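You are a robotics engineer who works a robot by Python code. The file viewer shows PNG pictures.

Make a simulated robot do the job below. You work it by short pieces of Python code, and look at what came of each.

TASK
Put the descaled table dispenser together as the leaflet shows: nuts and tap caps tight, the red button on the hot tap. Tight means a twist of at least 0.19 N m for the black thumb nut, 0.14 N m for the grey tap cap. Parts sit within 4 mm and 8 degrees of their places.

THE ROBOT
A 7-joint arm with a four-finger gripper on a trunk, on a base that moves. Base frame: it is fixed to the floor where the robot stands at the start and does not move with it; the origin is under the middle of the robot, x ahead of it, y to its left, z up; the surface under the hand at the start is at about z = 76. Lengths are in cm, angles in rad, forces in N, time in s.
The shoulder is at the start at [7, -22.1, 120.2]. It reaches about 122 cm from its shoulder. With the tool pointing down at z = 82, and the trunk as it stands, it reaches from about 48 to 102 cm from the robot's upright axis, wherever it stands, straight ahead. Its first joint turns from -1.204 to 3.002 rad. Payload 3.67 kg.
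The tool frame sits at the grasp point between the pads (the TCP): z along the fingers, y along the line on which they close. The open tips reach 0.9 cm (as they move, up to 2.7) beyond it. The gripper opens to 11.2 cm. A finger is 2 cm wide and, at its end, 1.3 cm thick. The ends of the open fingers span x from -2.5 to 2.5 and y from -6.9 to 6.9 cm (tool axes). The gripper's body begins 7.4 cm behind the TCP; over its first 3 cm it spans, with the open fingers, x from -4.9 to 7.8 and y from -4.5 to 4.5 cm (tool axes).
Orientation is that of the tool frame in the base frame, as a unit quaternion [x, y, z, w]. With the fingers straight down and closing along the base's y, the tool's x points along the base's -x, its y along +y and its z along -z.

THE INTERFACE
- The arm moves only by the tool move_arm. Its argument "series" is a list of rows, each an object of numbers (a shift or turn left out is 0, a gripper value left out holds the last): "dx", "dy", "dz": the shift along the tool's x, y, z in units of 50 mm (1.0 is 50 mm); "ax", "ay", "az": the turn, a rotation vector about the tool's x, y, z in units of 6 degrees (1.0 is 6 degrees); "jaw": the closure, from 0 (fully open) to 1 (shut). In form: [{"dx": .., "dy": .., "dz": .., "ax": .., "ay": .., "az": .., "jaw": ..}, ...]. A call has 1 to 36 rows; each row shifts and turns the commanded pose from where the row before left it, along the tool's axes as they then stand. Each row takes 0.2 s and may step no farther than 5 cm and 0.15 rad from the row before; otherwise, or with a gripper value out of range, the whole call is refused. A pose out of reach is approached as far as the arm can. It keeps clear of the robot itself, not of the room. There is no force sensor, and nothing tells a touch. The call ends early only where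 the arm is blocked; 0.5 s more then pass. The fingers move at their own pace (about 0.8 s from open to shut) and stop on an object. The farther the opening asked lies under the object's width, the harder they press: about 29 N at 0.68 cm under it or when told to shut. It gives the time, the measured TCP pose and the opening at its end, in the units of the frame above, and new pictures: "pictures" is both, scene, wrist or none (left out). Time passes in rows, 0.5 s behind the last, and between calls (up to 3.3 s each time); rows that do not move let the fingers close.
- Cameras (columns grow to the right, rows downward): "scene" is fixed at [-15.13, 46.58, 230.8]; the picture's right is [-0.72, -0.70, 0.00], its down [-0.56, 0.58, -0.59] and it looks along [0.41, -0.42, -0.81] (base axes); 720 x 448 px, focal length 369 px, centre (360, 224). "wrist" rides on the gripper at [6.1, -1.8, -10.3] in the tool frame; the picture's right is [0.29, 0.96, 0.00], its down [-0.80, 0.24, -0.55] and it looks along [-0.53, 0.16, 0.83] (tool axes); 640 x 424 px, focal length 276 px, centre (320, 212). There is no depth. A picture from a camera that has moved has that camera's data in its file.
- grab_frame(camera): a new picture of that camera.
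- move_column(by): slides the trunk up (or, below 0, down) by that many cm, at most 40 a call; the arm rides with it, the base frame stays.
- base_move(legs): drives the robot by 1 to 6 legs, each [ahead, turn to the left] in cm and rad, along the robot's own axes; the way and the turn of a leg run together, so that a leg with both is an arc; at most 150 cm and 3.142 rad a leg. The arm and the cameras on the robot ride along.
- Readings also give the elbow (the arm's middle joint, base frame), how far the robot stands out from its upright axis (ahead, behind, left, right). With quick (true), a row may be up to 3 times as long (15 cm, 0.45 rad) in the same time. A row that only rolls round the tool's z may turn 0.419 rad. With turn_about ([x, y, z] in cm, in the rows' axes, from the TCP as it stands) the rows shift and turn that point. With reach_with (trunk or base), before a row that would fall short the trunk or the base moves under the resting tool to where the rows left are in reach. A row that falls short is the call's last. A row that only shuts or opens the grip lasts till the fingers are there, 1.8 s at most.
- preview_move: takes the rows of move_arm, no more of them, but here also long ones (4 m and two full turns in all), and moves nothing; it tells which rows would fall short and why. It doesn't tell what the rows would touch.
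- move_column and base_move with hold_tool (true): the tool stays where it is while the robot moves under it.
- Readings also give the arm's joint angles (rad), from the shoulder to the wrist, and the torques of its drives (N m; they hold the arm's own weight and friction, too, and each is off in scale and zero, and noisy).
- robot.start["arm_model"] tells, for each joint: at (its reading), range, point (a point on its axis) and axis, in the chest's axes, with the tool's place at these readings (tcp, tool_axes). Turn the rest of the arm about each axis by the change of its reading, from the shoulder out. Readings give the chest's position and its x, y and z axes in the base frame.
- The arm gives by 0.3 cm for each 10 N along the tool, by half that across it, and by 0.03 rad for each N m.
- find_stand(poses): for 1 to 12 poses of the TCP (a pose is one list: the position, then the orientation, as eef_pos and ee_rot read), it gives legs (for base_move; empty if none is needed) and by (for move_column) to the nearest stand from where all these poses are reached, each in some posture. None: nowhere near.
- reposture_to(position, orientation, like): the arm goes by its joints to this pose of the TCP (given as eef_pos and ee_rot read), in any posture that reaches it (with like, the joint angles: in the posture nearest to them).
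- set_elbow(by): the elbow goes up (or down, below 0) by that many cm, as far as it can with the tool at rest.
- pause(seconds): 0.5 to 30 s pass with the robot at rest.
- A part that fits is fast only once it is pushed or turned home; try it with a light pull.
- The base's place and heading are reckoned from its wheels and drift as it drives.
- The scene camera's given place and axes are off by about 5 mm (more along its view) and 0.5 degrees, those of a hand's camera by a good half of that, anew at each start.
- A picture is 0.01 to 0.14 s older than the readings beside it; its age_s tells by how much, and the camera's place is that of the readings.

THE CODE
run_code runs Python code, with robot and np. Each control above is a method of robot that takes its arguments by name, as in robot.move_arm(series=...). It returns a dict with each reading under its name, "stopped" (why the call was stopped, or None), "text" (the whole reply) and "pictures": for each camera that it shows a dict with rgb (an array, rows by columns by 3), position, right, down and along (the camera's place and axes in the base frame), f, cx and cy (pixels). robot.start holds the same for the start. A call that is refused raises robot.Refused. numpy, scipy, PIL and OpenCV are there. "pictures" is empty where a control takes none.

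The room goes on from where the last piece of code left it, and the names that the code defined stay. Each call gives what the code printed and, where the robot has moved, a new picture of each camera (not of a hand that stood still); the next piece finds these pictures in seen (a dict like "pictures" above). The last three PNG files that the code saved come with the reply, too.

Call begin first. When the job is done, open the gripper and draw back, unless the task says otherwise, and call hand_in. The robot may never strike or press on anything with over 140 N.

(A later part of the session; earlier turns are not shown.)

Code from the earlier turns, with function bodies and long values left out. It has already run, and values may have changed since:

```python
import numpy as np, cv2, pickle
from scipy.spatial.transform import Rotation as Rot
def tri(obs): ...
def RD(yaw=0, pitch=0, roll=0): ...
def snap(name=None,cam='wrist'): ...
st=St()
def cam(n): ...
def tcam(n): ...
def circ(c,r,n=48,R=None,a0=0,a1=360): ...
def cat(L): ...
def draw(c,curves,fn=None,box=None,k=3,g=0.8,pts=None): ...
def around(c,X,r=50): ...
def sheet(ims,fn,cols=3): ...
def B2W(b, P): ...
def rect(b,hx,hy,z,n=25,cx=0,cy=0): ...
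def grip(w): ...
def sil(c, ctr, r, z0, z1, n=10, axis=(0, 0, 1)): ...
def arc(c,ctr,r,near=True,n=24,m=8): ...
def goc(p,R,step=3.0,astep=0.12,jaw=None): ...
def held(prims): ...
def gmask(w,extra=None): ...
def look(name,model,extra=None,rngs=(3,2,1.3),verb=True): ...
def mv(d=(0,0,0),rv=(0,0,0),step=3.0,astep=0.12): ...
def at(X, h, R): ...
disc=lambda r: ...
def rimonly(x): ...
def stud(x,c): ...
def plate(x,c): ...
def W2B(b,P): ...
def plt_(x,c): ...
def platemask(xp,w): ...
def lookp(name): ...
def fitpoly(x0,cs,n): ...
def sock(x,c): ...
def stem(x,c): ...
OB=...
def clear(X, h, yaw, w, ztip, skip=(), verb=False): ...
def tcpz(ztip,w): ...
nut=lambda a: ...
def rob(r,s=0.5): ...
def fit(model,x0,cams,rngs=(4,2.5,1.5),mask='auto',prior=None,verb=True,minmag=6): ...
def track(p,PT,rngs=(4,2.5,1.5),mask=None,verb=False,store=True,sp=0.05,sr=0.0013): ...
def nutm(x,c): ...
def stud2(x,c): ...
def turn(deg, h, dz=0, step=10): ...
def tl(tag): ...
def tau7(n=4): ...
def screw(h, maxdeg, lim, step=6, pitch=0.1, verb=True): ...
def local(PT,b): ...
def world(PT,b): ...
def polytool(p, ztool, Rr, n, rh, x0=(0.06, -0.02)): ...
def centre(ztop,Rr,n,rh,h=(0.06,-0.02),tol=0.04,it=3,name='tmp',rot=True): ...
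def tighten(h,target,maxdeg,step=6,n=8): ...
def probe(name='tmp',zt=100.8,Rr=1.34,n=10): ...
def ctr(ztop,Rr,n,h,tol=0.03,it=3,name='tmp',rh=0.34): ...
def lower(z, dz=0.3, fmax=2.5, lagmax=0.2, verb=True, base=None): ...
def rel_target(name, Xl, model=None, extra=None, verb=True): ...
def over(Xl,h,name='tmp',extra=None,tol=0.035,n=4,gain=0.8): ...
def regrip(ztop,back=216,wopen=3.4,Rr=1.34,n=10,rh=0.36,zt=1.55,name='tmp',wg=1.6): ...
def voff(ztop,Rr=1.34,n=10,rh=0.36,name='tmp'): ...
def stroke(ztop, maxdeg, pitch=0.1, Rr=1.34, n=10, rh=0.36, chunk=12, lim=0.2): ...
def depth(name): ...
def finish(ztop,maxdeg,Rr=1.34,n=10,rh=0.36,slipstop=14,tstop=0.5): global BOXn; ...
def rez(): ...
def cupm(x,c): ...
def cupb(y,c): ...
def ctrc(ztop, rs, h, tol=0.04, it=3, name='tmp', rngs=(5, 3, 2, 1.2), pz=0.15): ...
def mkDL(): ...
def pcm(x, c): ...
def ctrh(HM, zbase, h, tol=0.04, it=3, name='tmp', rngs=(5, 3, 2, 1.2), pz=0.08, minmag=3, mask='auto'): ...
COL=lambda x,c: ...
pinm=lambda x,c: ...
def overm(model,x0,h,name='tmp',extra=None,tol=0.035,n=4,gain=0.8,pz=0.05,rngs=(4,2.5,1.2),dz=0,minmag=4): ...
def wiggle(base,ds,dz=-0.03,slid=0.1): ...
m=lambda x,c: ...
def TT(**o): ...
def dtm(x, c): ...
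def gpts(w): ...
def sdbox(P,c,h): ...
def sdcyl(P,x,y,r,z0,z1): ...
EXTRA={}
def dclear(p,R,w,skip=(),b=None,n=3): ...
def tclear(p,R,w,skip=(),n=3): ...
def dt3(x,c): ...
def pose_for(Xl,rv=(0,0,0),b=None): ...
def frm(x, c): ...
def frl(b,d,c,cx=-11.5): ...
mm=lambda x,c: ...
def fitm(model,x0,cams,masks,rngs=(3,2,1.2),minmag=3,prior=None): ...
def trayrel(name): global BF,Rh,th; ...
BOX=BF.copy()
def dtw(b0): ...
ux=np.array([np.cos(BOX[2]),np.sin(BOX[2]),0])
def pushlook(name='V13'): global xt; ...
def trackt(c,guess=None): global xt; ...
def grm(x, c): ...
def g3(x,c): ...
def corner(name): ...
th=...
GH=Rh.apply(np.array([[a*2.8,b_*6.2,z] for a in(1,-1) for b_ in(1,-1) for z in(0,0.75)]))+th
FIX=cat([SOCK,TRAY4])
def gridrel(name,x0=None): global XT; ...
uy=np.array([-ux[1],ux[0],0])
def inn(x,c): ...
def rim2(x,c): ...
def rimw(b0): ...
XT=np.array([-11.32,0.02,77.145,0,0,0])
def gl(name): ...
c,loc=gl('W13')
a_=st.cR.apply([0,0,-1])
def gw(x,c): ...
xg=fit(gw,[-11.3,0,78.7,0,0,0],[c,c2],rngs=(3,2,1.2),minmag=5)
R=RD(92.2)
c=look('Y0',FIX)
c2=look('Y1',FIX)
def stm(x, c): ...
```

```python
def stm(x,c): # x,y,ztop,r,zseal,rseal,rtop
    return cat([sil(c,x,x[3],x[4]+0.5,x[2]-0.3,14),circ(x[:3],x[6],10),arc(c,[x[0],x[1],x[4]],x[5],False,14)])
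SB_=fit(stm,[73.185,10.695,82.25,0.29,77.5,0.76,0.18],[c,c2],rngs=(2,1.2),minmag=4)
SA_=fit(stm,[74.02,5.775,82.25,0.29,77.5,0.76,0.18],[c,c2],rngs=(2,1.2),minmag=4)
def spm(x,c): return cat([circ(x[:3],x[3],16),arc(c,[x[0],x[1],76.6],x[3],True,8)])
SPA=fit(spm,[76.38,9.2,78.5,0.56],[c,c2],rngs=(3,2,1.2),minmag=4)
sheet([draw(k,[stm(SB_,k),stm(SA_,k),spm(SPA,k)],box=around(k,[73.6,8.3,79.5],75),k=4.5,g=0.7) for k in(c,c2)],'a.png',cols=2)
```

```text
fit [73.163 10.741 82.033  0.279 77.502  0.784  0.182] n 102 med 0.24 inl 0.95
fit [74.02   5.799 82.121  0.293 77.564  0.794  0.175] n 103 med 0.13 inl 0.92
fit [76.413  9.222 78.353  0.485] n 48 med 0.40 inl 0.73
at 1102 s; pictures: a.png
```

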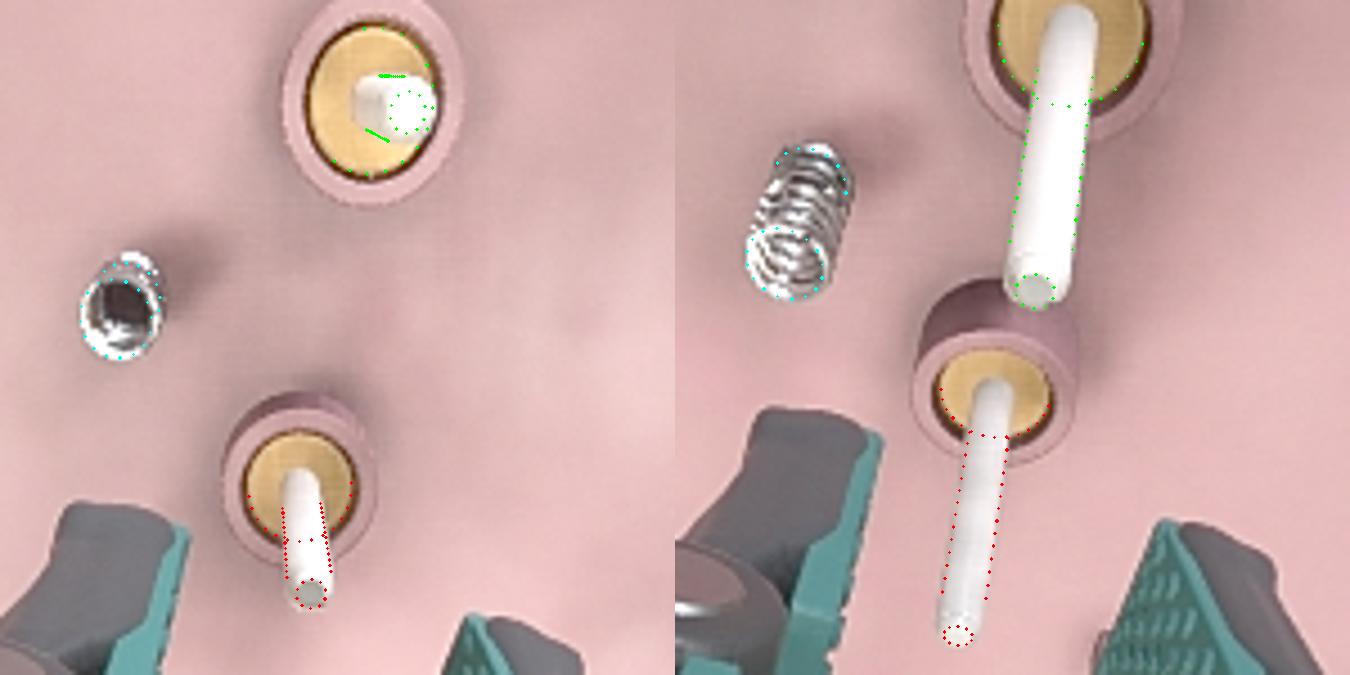

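```python
HS=held([('c',0,0.78,24),('sil',0.5,3.0,0.288)])
HSS=held([('c',0,0.78,24),('c',0.15,1.15,24),('sil',0.5,4.2,0.288)])
hs=np.array([1.95,-0.02,0])
def pickstem(S,name):
    R=RD(92.2);P=at([S[0],S[1],0],hs,R);P[2]=85.6
    grip(1.6);goc(P+[0,0,1],R);goc(P,R)
    p,x=ctrh(HSS,77.53,hs,tol=0.06,rngs=(4,2,1.2))
    mv([0,0,-(x[2]-5.8)],step=0.8);p,x=ctrh(HSS,77.53,hs,tol=0.04,rngs=(3,2,1.2),name=name+'a');zb=x[2]
    draw(tcam(p),[HSS(x,tcam(p))],'a.png',box=(270,80,390,200),k=6)
    grip(0.95);grip(0.0);tl('g')
    mv([0,0,0.7],step=0.35);mv([0,0,2.3],step=1);tl('up')
    p=snap(name+'b');hx=fit(HS,[x[0],x[1],zb,0,0],[tcam(p)],prior=np.array([.3,.3,.05,.03,.03]),rngs=(3,2,1.2),minmag=3,mask=gmask(p['w']))
    draw(tcam(p),[HS(hx,tcam(p))],'b.png',box=(270,80,390,200),k=6)
    return hx
hx=pickstem(SB_,'Y2')
```

```text
in tool [ 2.03   0.001  8.015 -0.002  0.003] zt 8.03 inl 0.94
  in tool [ 2.003  0.023  7.971 -0.002  0.003] zt 7.99 inl 0.95
  in tool [ 1.93   0.026  5.852 -0.002  0.003] zt 5.88 inl 0.82
  in tool [ 1.979 -0.027  5.867 -0.002  0.004] zt 5.89 inl 0.87
g q7 -0.46 z 83.39 lag [ 0.03  0.06 -0.04] rot [ 4. -1. -0.] tau1 41.4 tau567 [-0.04 -0.1   0.13] w 0.57
up q7 -0.47 z 86.39 lag [-0.01  0.03 -0.04] rot [ 4. -1. -0.] tau1 41.2 tau567 [ 0.09 -0.13  0.06] w 0.57
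fit [ 2.041 -0.013  5.868  0.001  0.001] n 14 med 0.21 inl 1.00
at 1110 s; pictures: scene, wrist, a.png, b.png
```

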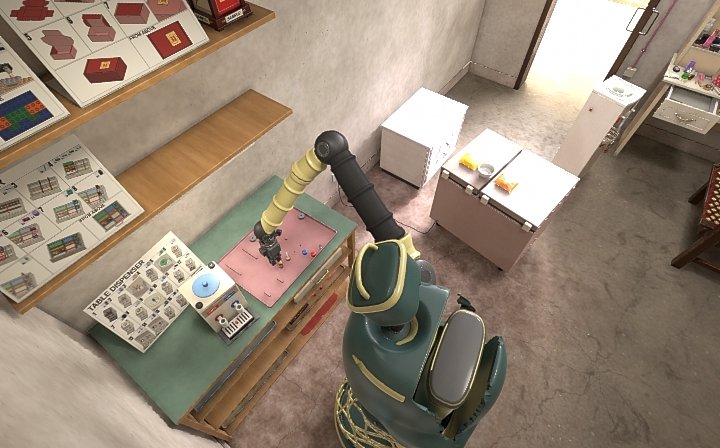

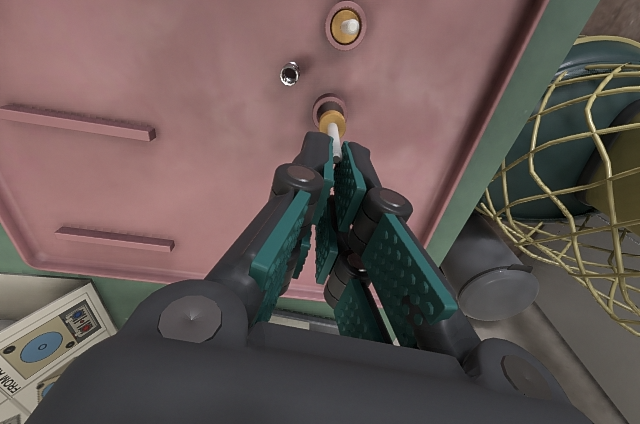

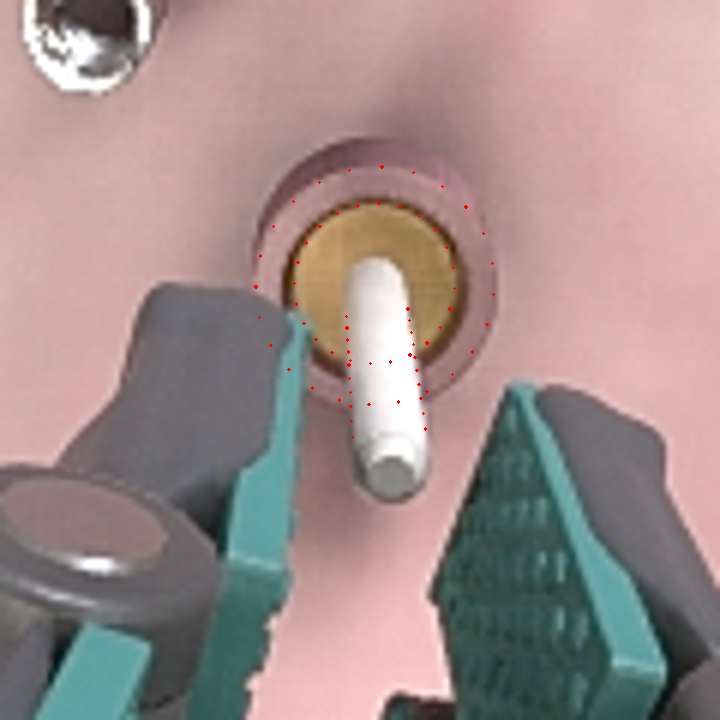

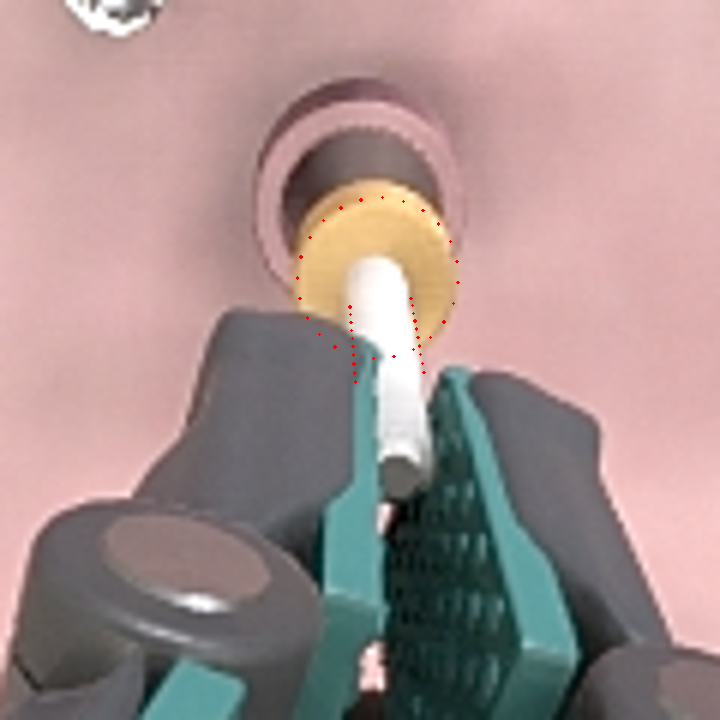

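```python
OB.pop('stB',None)
hS=np.array([2.0,-0.015,6.84]);R=RD(92.2)
STH=np.array([[2.0+r*np.cos(a),-0.015+r*np.sin(a),z] for a in np.linspace(0,6.28,12) for r,z in((0.82,5.8),(0.82,6.85))])
STH2=np.array([[2.0+0.33*np.cos(a),-0.015+0.33*np.sin(a),z] for a in np.linspace(0,6.28,8) for z in(1.2,5.8)])
TH=B2W(BOX,[[-11.5,4,89.65]]);TCd=B2W(BOX,[[-11.5,-4,89.65]]);print(TH,TCd)
goc(np.array([66,16,99.5]),R);goc(np.array([60.5,28,99.5]),R);goc(np.array([60.8,TH[1]+4,99.5]),R)
P=at(TH+[0,1.5,1.2],hS,R);print(dclear(P,R,0.6));goc(P,R);tl('x')
p=snap('Y3');c=cam(p)
tapm=lambda x,c: cat([circ(x[:3],x[3],32),circ([x[0],x[1],x[2]-x[5]],x[4],24)])
xh=fit(tapm,[*TH,1.3,0.88,0.1],[c],rngs=(4,2.5,1.2),mask=gmask(c['w'],[STH,STH2]),prior=np.array([1,1,.05,.1,.1,.03]),minmag=4)
xc=fit(tapm,[*TCd,1.3,0.88,0.1],[c],rngs=(4,2.5,1.2),mask=gmask(c['w'],[STH,STH2]),prior=np.array([1,1,.05,.1,.1,.03]),minmag=4)
draw(c,[tapm(xh,c),tapm(xc,c)],'a.png',box=(250,0,410,170),k=5,g=0.9)
```

```text
[62.821 45.889 89.65 ] [63.132 37.895 89.65 ]
[('body', 1.5), ('nut', 1.7), ('lid', 4.65)]
x q7 -0.25 z 97.63 lag [ 0.06 -0.05 -0.06] rot [ 4. -1. -0.] tau1 42.9 tau567 [ 0.13 -0.13  0.03] w 0.57
fit [62.927 45.877 89.65   1.293  0.88   0.103] n 48 med 0.09 inl 1.00
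fit [63.132 37.895 89.65   1.3    0.88   0.1  ] n 0 med nan inl nan
at 1117 s; pictures: scene, wrist, a.png
```

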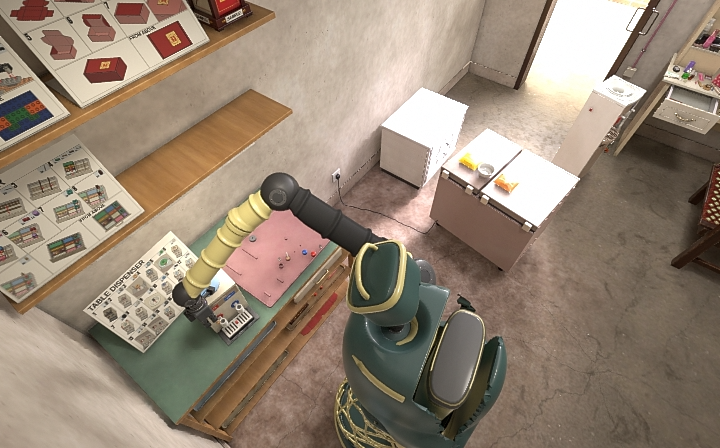

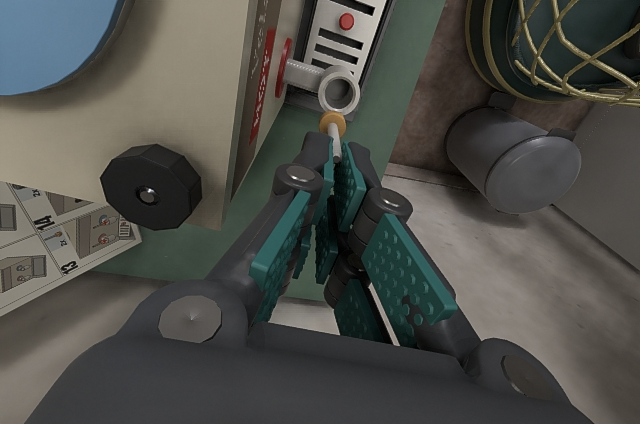

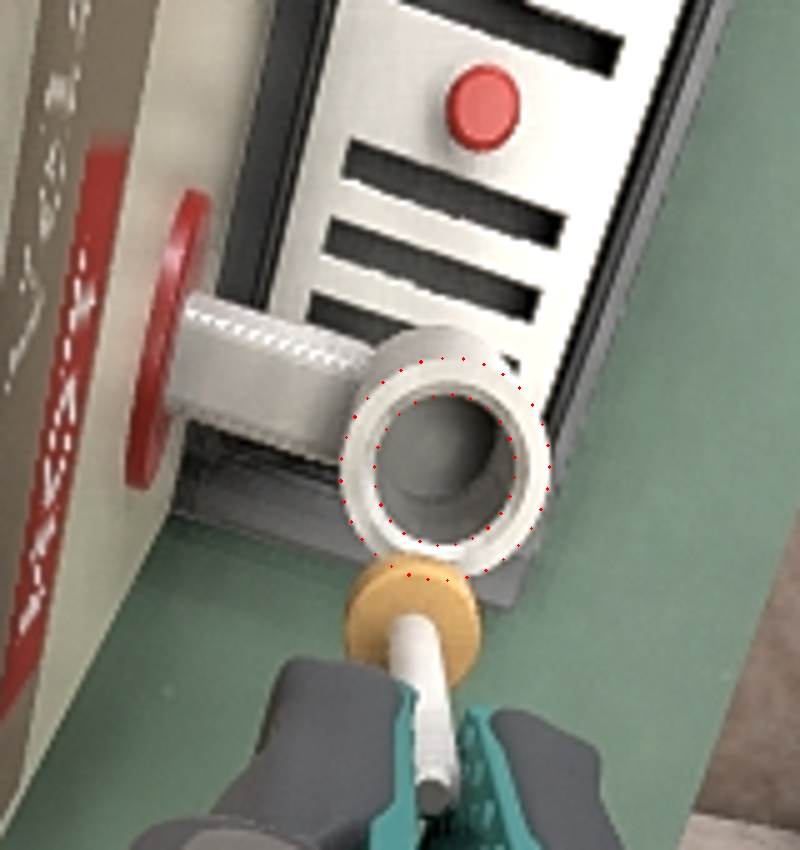

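```python
tap3=lambda x,c: cat([circ(x[:3],1.295,36),circ([x[0],x[1],x[2]-0.1],0.88,24)])
def putstem(T,name):
    c=cam(snap('tmp'));x=fit(tap3,T,[c],rngs=(4,2.5,1.2),mask=gmask(c['w'],[STH,STH2]),prior=np.array([1,1,.05]),minmag=4)
    e=x-(c['pt']+c['Rt'].apply(hS));mv([e[0],e[1],e[2]+0.6],step=0.8)
    c,x,e=overm(tap3,x,hS,name=name+'a',extra=[STH,STH2],tol=0.04,rngs=(2.5,1.2))
    draw(c,[tap3(x,c)],'a.png',box=(270,60,400,190),k=6,g=0.9)
    if np.abs(e[:2]).max()>0.08: return None
    r=lower(st.cp[2]+e[2]-1.3,dz=0.2,lagmax=0.35,fmax=1.6)
    c,x,e=overm(tap3,x,hS,name=name+'b',extra=[STH2],tol=0.05,n=0,rngs=(2.5,1.2))
    if not r: r=lower(92.85,dz=0.2,lagmax=0.35,fmax=1.6,base=st.base)
    c,x,e=overm(tap3,x,hS,name=name+'c',extra=[STH2],n=0,rngs=(2.5,1.2))
    draw(c,[tap3(x,c)],'b.png',box=(270,80,400,210),k=6,g=0.9);return r,x,e
print(dclear(at(TH+[0.1,0,0],[2.0,0,0],R)*[1,1,0]+[0,0,92.8],R,0.6))
out=putstem(xh[:3],'Y4');tl('x')
```

```text
[('nut', -0.05), ('body', 0.37), ('tapH', 0.66)]
fit [62.927 45.877 89.648] n 51 med 0.10 inl 1.00
  target [62.909 45.843 89.646] inl 1.00 target-held [ 0.138 -0.134 -0.622] tilt [0.002 0.003]
  target [62.838 45.844 89.649] inl 1.00 target-held [-0.02  -0.007 -0.63 ] tilt [0.001 0.004]
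free 97.05/0.11/0.0 96.79/0.05/0.5 96.52/-0.02/0.6 96.39/0.05/-0.1 96.26/0.12/0.1 95.89/-0.05/-0.5 95.67/-0.07/-0.5 95.76/0.22/0.9 95.32/-0.02/-0.2 95.30/0.09/-0.0 lag [ 0.026 -0.07   0.091]
  target [62.935 45.846 89.651] inl 0.90 target-held [-0.056  0.045  1.219] tilt [0.002 0.004]
CONTACT 95.15/0.14/-0.7 94.81/0.00/-0.1 94.59/-0.02/0.9 94.37/-0.04/-0.2 94.22/0.01/0.5 94.04/0.03/0.1 93.81/0.00/-0.4 93.73/0.12/0.1 93.40/-0.01/-0.1 93.39/0.18/1.7 lag [-0.034 -0.04   0.181]
  target [62.859 45.859 89.652] inl 1.00 target-held [-0.073  0.036  3.006] tilt [0.002 0.003]
x q7 -0.23 z 93.39 lag [-0.03 -0.04  0.18] rot [ 4. -1. -0.] tau1 42.3 tau567 [-0.02 -0.12  0.04] w 0.57
at 1130 s; pictures: scene, wrist, a.png, b.png
```

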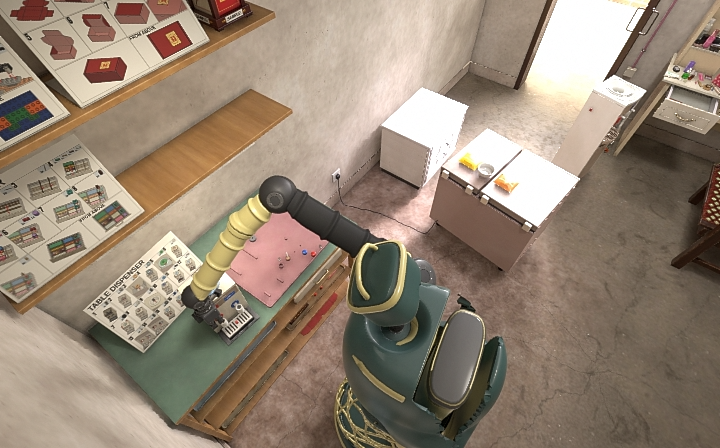

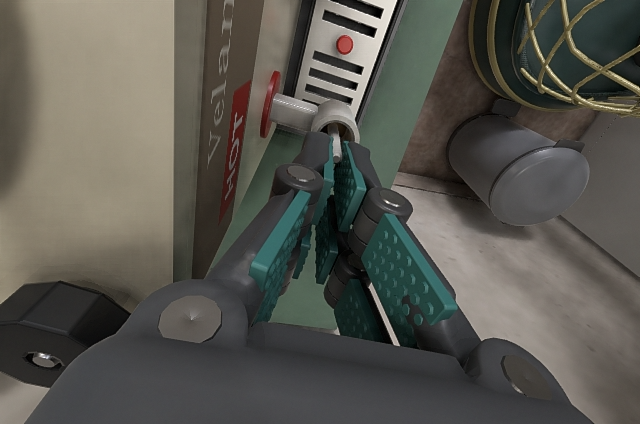

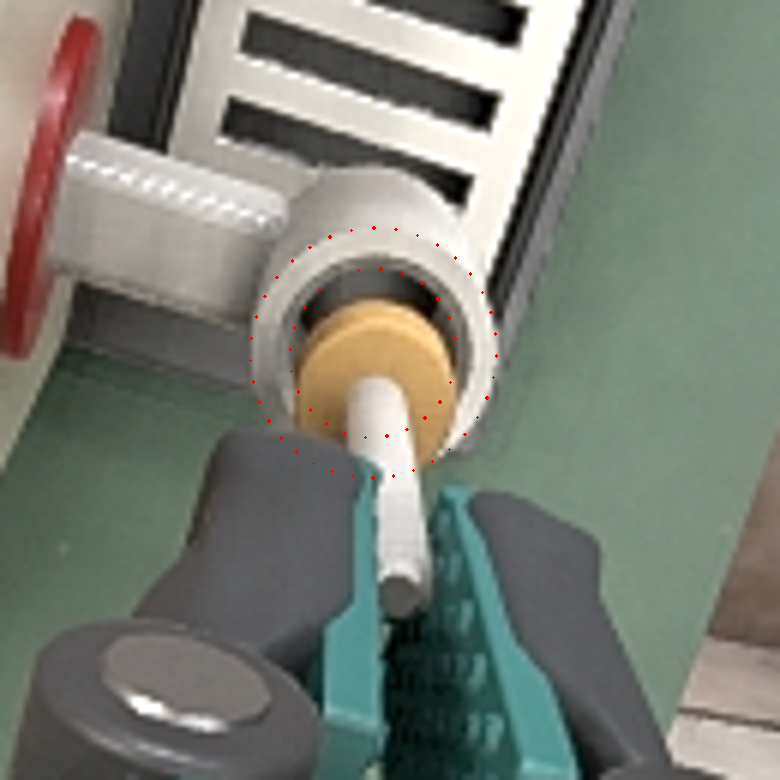

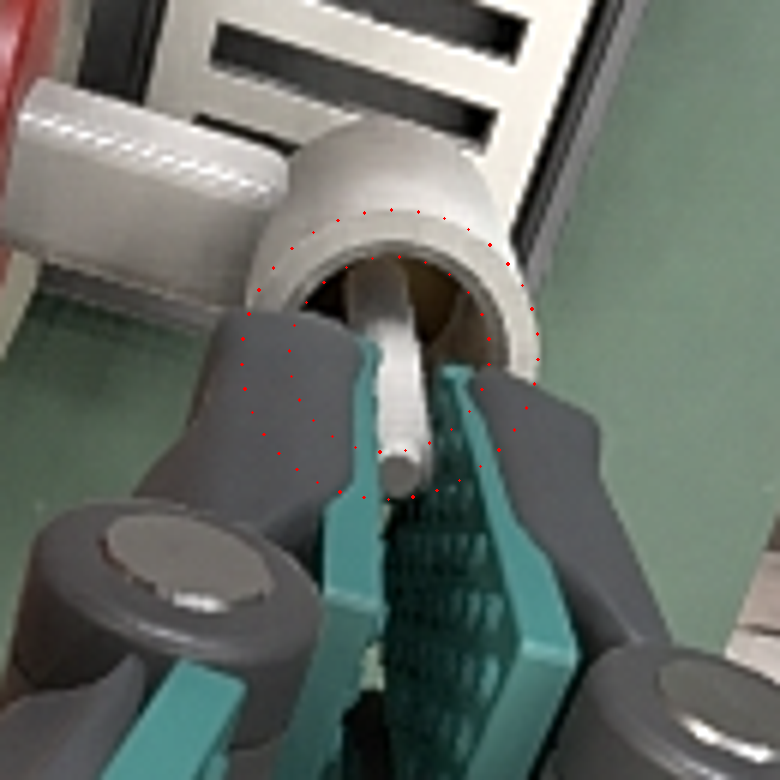

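```python
mv([0,0,0.15]);grip(1.5);p=snap('Y5');c=cam(p)
sm=lambda x,c: cat([circ(x[:3],0.18,10),sil(c,x,0.288,89.9,x[2]-0.3,10)])
mv([0,0,2.2],step=1);c2=cam(snap('Y6'))
xh=fit(tap3,xh[:3],[c2],rngs=(2.5,1.2),minmag=4,prior=np.array([1,1,.03]))
mv([0,2.5,0]);c3=cam(snap('Y7'))
goc(st.cp+[0,-5.5,0],RD(92.2,pitch=25));c4=cam(snap('Y8'))
xs=fit(sm,[xh[0],xh[1],92.15],[c2,c3,c4],rngs=(4,2.5,1.2),minmag=3)
xh=fit(tap3,xh[:3],[c2,c3,c4],rngs=(2.5,1.2),minmag=4);print('above tap',xs[2]-xh[2])
sheet([draw(k,[sm(xs,k),tap3(xh,k)],box=around(k,xh+[0,0,1],50),k=4,g=0.9) for k in(c,c2,c3,c4)],'a.png',cols=4)
```

```text
fit [62.831 45.891 89.651] n 43 med 0.10 inl 0.98
fit [62.948 45.725 92.747] n 55 med 0.24 inl 0.91
fit [62.794 45.842 89.542] n 144 med 0.31 inl 0.74
above tap 3.205665343053525
at 1133 s; pictures: scene, wrist, a.png
```

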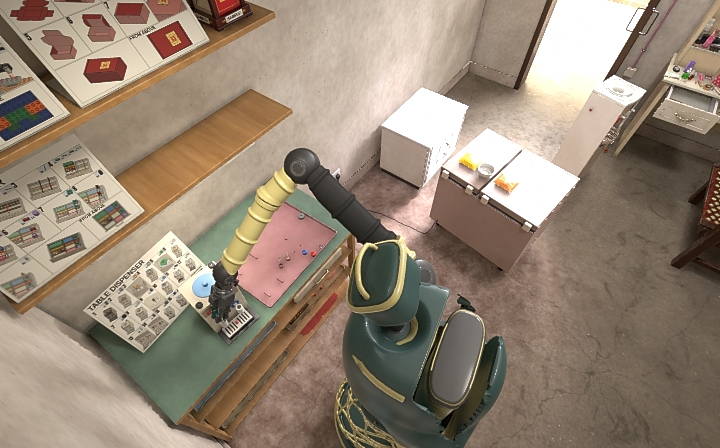

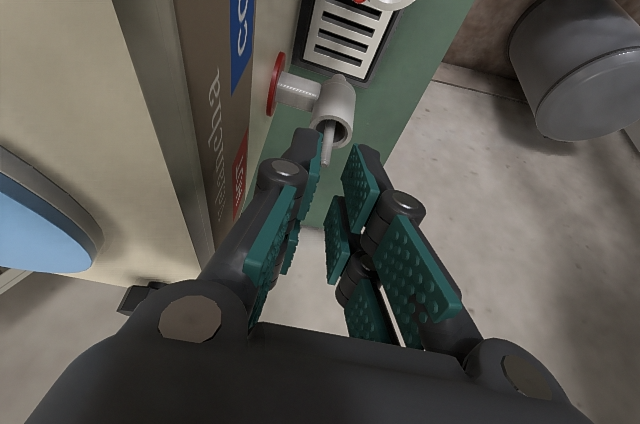

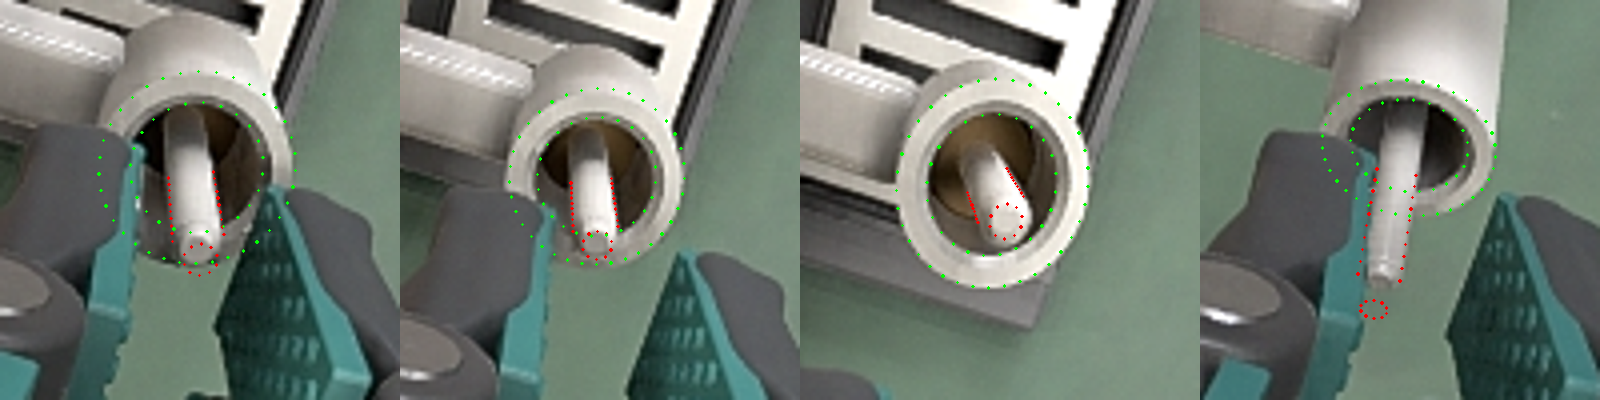

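```python
pts={'Y5':(c,(197,247),(197,167)),'Y6':(c2,(197,243),(195,176)),'Y7':(c3,(210,226),(193,182)),'Y8':(c4,(183,277),(208,140))}
A=[];B=[]
for n,(k,a,b_) in pts.items():
    bx=around(k,xh+[0,0,1],50);A.append((k,bx[0]+a[0]/4,bx[1]+a[1]/4));B.append((k,bx[0]+b_[0]/4,bx[1]+b_[1]/4))
print(tri(A[1:]),tri(B[1:]))
goc(st.cp+[0,0,2],st.cR);goc(at([xh[0],xh[1],0],hs,R)*[1,1,0]+[0,0,96.5],R);tl('x')
```

```text
(array([62.829, 45.888, 92.023]), [[0.6, -0.6], [-1.4, 0.3], [0.5, 0.4]]) (array([62.813, 45.814, 89.334]), [[0.3, -0.5], [-0.7, 0.3], [0.3, 0.3]])
x q7 -0.24 z 96.56 lag [-0.08 -0.02  0.06] rot [ 4. -1. -2.] tau1 44.1 tau567 [-0.12 -0.02  0.07] w 1.52
at 1135 s; pictures: scene, wrist
```

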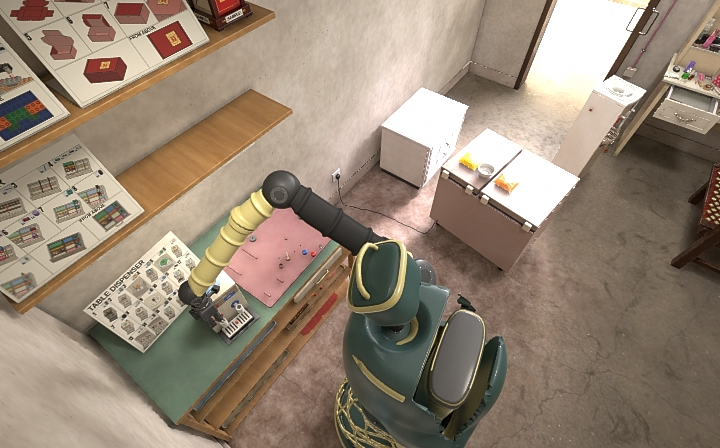

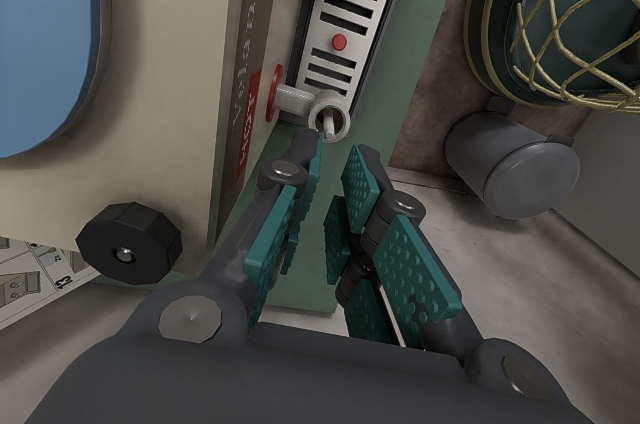

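```python
XH=np.array([62.83,45.87,89.65])
mv([-2,0,2]);goc(np.array([60.5,28,98.5]),R);goc(np.array([70,10,92.]),R)
hx=pickstem(SA_,'Y9')
```

```text
in tool [ 1.93  -0.088  8.158 -0.002  0.001] zt 8.18 inl 0.96
  in tool [ 1.95  -0.011  8.159 -0.002  0.004] zt 8.19 inl 0.96
  in tool [ 2.111 -0.007  5.618 -0.002  0.003] zt 5.64 inl 0.84
  in tool [ 1.861 -0.006  5.68  -0.003  0.003] zt 5.70 inl 0.79
  in tool [ 1.922 -0.043  5.727 -0.003  0.003] zt 5.74 inl 0.81
g q7 -0.52 z 83.29 lag [-0.03 -0.01  0.05] rot [ 4. -1.  1.] tau1 39.9 tau567 [ 0.07 -0.26  0.04] w 0.61
up q7 -0.53 z 86.23 lag [-0.2   0.02 -0.01] rot [ 4. -1.  1.] tau1 39.4 tau567 [ 0.1  -0.29 -0.07] w 0.61
fit [ 2.095 -0.11   5.727  0.    -0.001] n 17 med 0.10 inl 0.94
at 1148 s; pictures: scene, wrist, a.png, b.png
```

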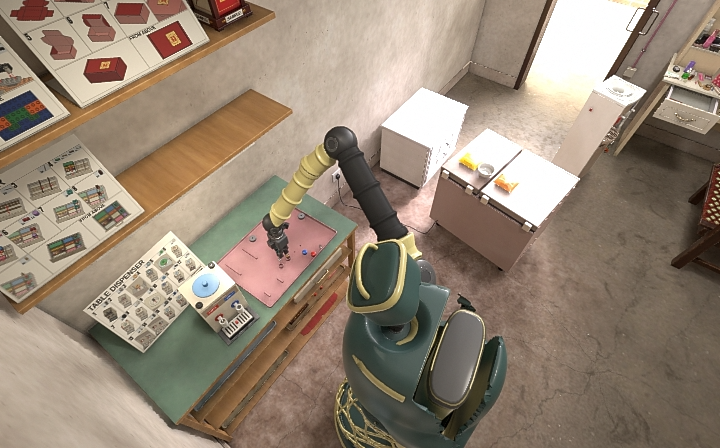

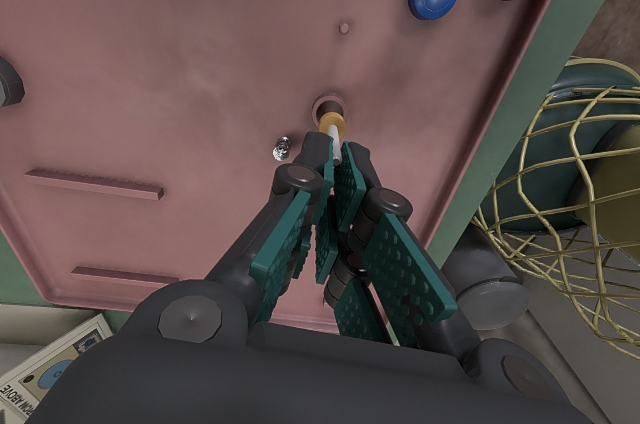

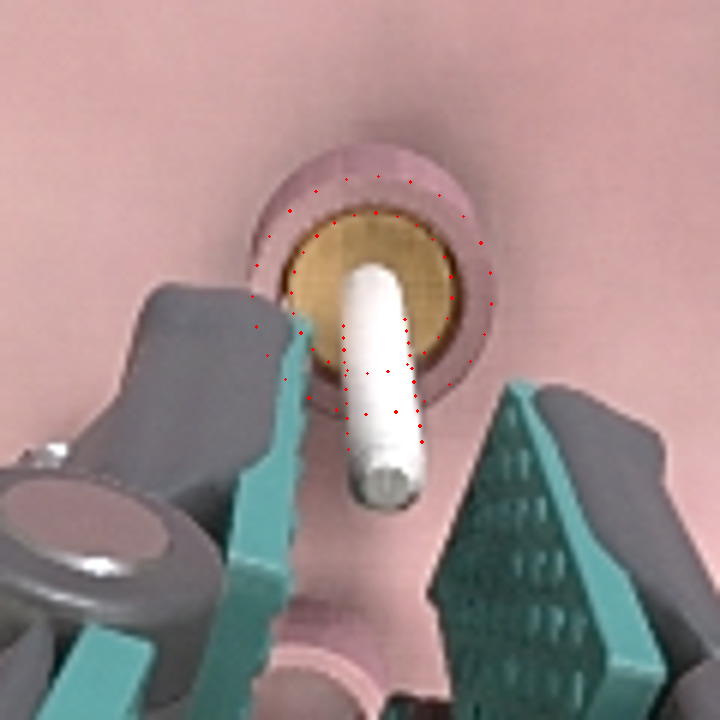

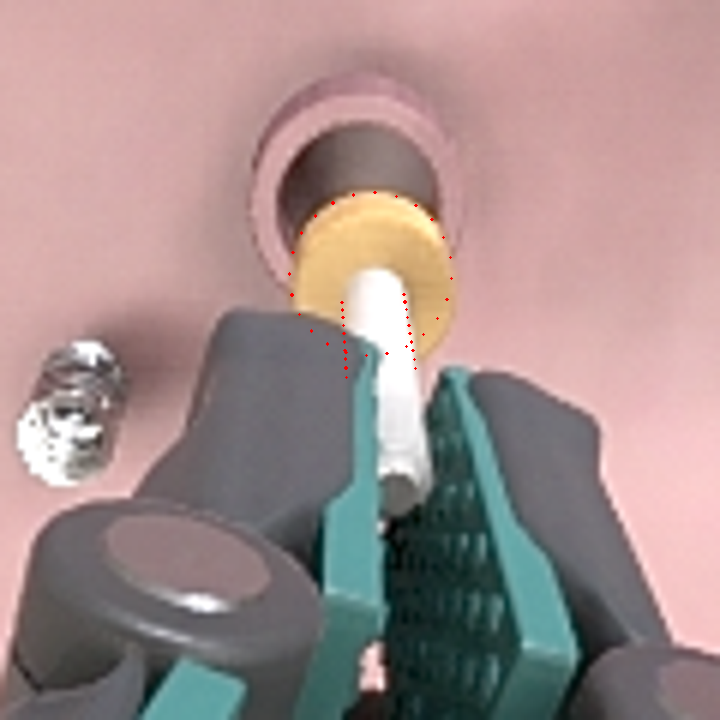

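```python
OB.pop('stA',None)
hS=np.array([1.92,-0.015,6.70]);STH=STH+[-0.08,0,-0.14];STH2=STH2+[-0.08,0,-0.14]
EXTRA['stemH']=(-11.45,4,0.3,89,92.15)
goc(np.array([66,16,99.]),R);goc(np.array([61.,30,99.]),R)
TCd=XH+Rot.from_euler('z',BOX[2]).apply([0,-8,0])
P=at(TCd+[0,1.5,1.2],hS,R);print(dclear(P,R,0.6));goc(P+[-1.5,0,0],R);goc(P,R)
print(dclear(at(TCd,hS,R)*[1,1,0]+[0,0,92.8],R,0.6))
out=putstem(TCd,'Y10');tl('x')
```

```text
[('body', 1.47), ('stemH', 3.43), ('lid', 3.45)]
[('body', 0.46), ('tapC', 0.66), ('lid', 1.71)]
fit [63.109 37.917 89.656] n 54 med 0.10 inl 0.98
  target [63.092 38.035 89.655] inl 0.70 target-held [-0.196  0.166 -0.378] tilt [0.001 0.003]
  target [63.227 37.91  89.657] inl 1.00 target-held [ 0.02  -0.162 -0.447] tilt [0.002 0.003]
  target [63.142 37.954 89.654] inl 1.00 target-held [ 0.097 -0.044 -0.401] tilt [0.003 0.003]
  target [63.192 37.923 89.658] inl 0.96 target-held [-0.022  0.07  -0.567] tilt [0.002 0.003]
  target [63.117 37.962 89.656] inl 0.96 target-held [ 0.009  0.02  -0.517] tilt [0.002 0.003]
free 96.72/0.14/0.0 96.49/0.11/0.3 96.26/0.08/0.5 96.06/0.08/-0.3 95.90/0.12/0.1 95.65/0.07/0.2 95.41/0.03/0.4 95.33/0.15/-0.1 95.05/0.07/0.1 95.05/0.09/-0.6 lag [-0.024 -0.001  0.087]
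  target [63.131 37.895 89.659] inl 0.75 target-held [ 0.046 -0.011  1.32 ] tilt [0.002 0.004]
CONTACT 94.79/0.03/-1.0 94.55/-0.01/-0.1 94.45/0.09/-0.1 94.17/0.01/0.2 93.91/-0.05/-0.3 93.97/0.21/-0.1 93.53/-0.03/0.1 93.48/0.12/0.5 93.34/0.18/0.0 93.31/0.35/3.6 lag [-0.034  0.129  0.347]
  target [63.257 37.901 89.658] inl 0.94 target-held [ 0.054 -0.044  3.056] tilt [ 0.004 -0.002]
x q7 -0.23 z 93.31 lag [-0.03  0.13  0.35] rot [-3. -3. -2.] tau1 38.9 tau567 [0.01 0.02 0.05] w 0.61
at 1169 s; pictures: scene, wrist, a.png, b.png
```

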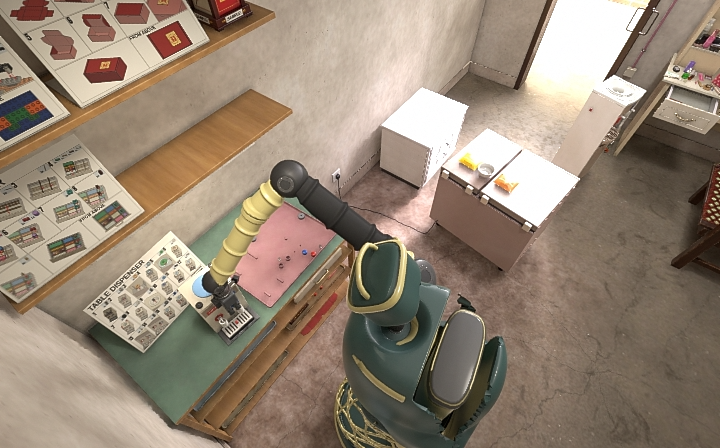

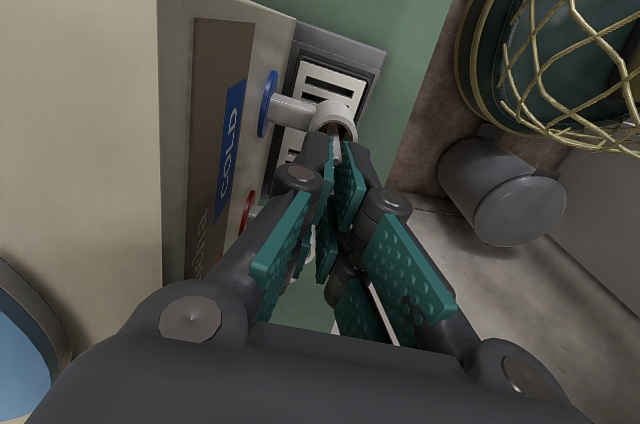

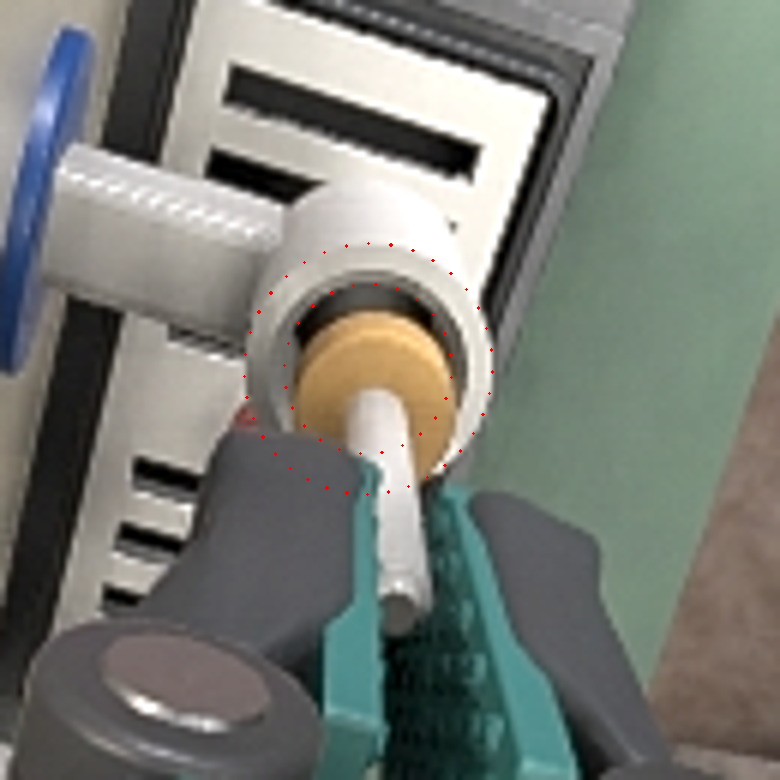

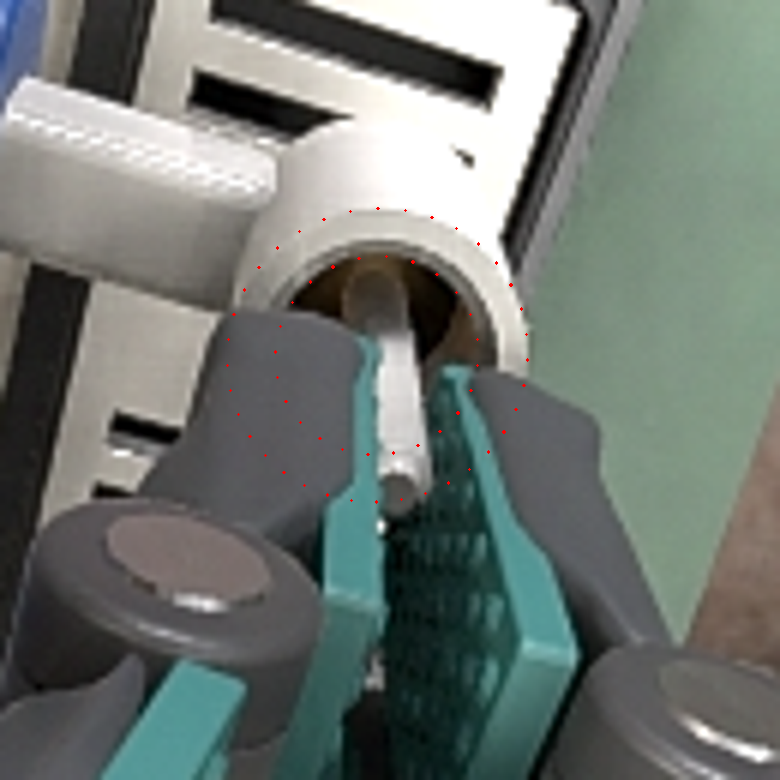

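```python
mv([0,0,0.3]);grip(1.5);mv([0,0,2.5],step=1);XC=np.array([63.16,37.93,89.65])
EXTRA['stemC']=(-11.45,-4,0.3,89,92.15)
mv([-2,0,2]);goc(np.array([61,28,98.]),R);goc(np.array([74,10,90.]),RD(40));R0_=RD(5)
grip(3.5);goc(np.array([75.5,9.2,82.5]),RD(5,pitch=35));c=look('Z0',FIX)
goc(np.array([79.5,9.4,82.5]),R0_);c2=look('Z1',FIX)
def spm(x,c): return cat([arc(c,x[:3],x[3],False,12),arc(c,[x[0],x[1],76.6],x[3],True,8),sil(c,x,x[3],76.7,x[2]-0.1,12)])
SPA=fit(spm,[76.41,9.22,78.45,0.55],[c,c2],rngs=(2,1.2),minmag=4)
sheet([draw(k,[spm(SPA,k)],box=around(k,[76.4,9.2,77.5],36),k=9,g=0.8) for k in(c,c2)],'a.png',cols=2)
```

```text
track d [ 0.147 -0.033 -0.042] [-0.427  0.132 -0.186] n 95 med 0.30
 actual-cmd [0.007 0.062 0.032] [ 0.961 -4.081  0.32 ]
track d [ 0.075 -0.083 -0.158] [-0.251 -0.848 -0.401] n 96 med 0.37
 actual-cmd [ 0.003  0.083 -0.085] [-0.954 -1.371 -1.561]
fit [76.406  9.193 78.335  0.498] n 88 med 0.48 inl 0.69
at 1180 s; pictures: scene, wrist, a.png
```

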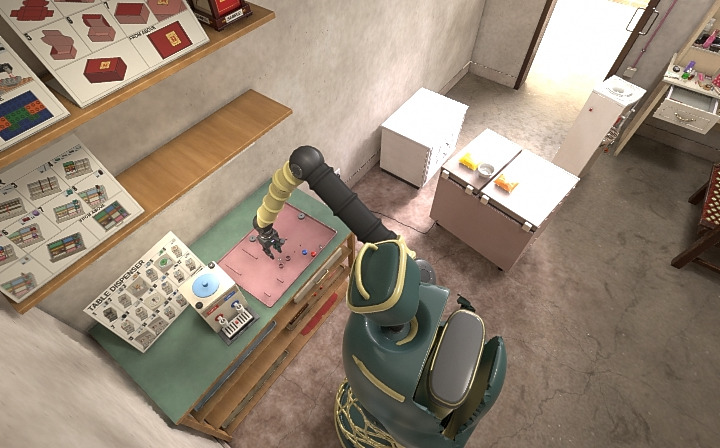

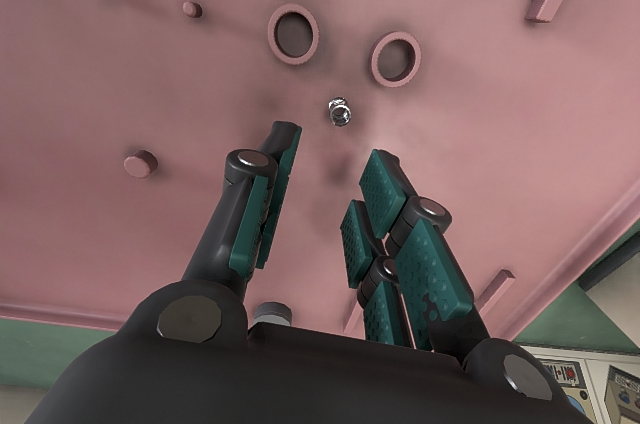

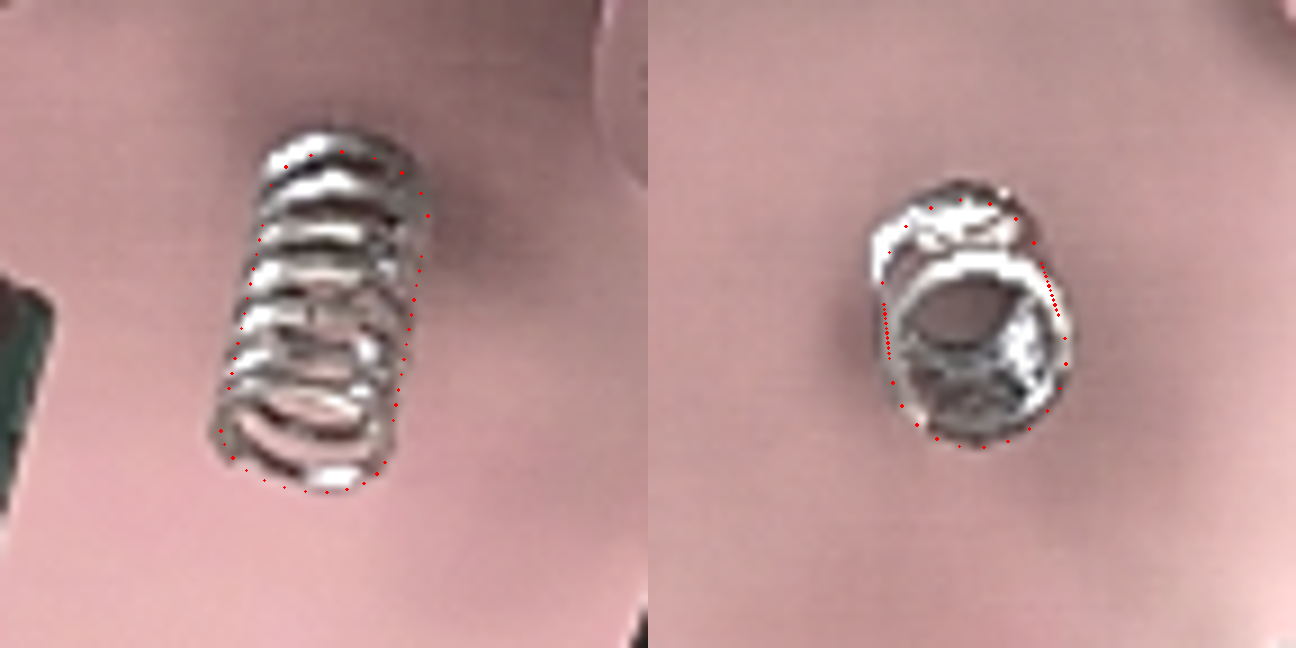

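```python
HSP=held([('far',1.8,0.53),('near',0.03,0.53),('sil',0.15,1.7,0.52)])
def pickspring(S,yaw,name,zb=3.55):
    R=RD(yaw);P=at([S[0],S[1],0],hs,R);P[2]=81.9
    print(tclear(P*[1,1,0]+[0,0,76.56+zb],R,1.9,skip=('sprA','sprB'),n=4))
    grip(1.9);goc(P+[0,0,1],R);goc(P,R)
    p,x=ctrh(HSP,76.56,hs,tol=0.08,rngs=(3,2,1.2),minmag=4)
    draw(tcam(p),[HSP(x,tcam(p))],'a.png',box=(300,100,370,180),k=9)
    mv([0,0,-(x[2]-zb)],step=0.8);p,x=ctrh(HSP,76.56,hs,tol=0.06,rngs=(2,1.2),name=name+'a',minmag=4)
    draw(tcam(p),[HSP(x,tcam(p))],'b.png',box=(300,100,370,180),k=9)
    return x
x=pickspring([76.39,9.19],5,'Z2')
```

```text
[('floor', 0.97), ('sockA', 1.08), ('sockB', 1.27), ('pg1', 5.69)]
  in tool [ 2.008 -0.205  5.33   0.     0.   ] zt 5.33 inl 0.79
  in tool [ 1.918 -0.106  5.352 -0.     0.   ] zt 5.34 inl 0.83
  in tool [ 1.912 -0.032  5.477  0.002 -0.   ] zt 5.45 inl 0.63
  in tool [1.865 0.034 3.526 0.002 0.   ] zt 3.50 inl 0.69
  in tool [1.979 0.028 3.59  0.002 0.001] zt 3.58 inl 0.77
at 1184 s; pictures: scene, wrist, a.png, b.png
```

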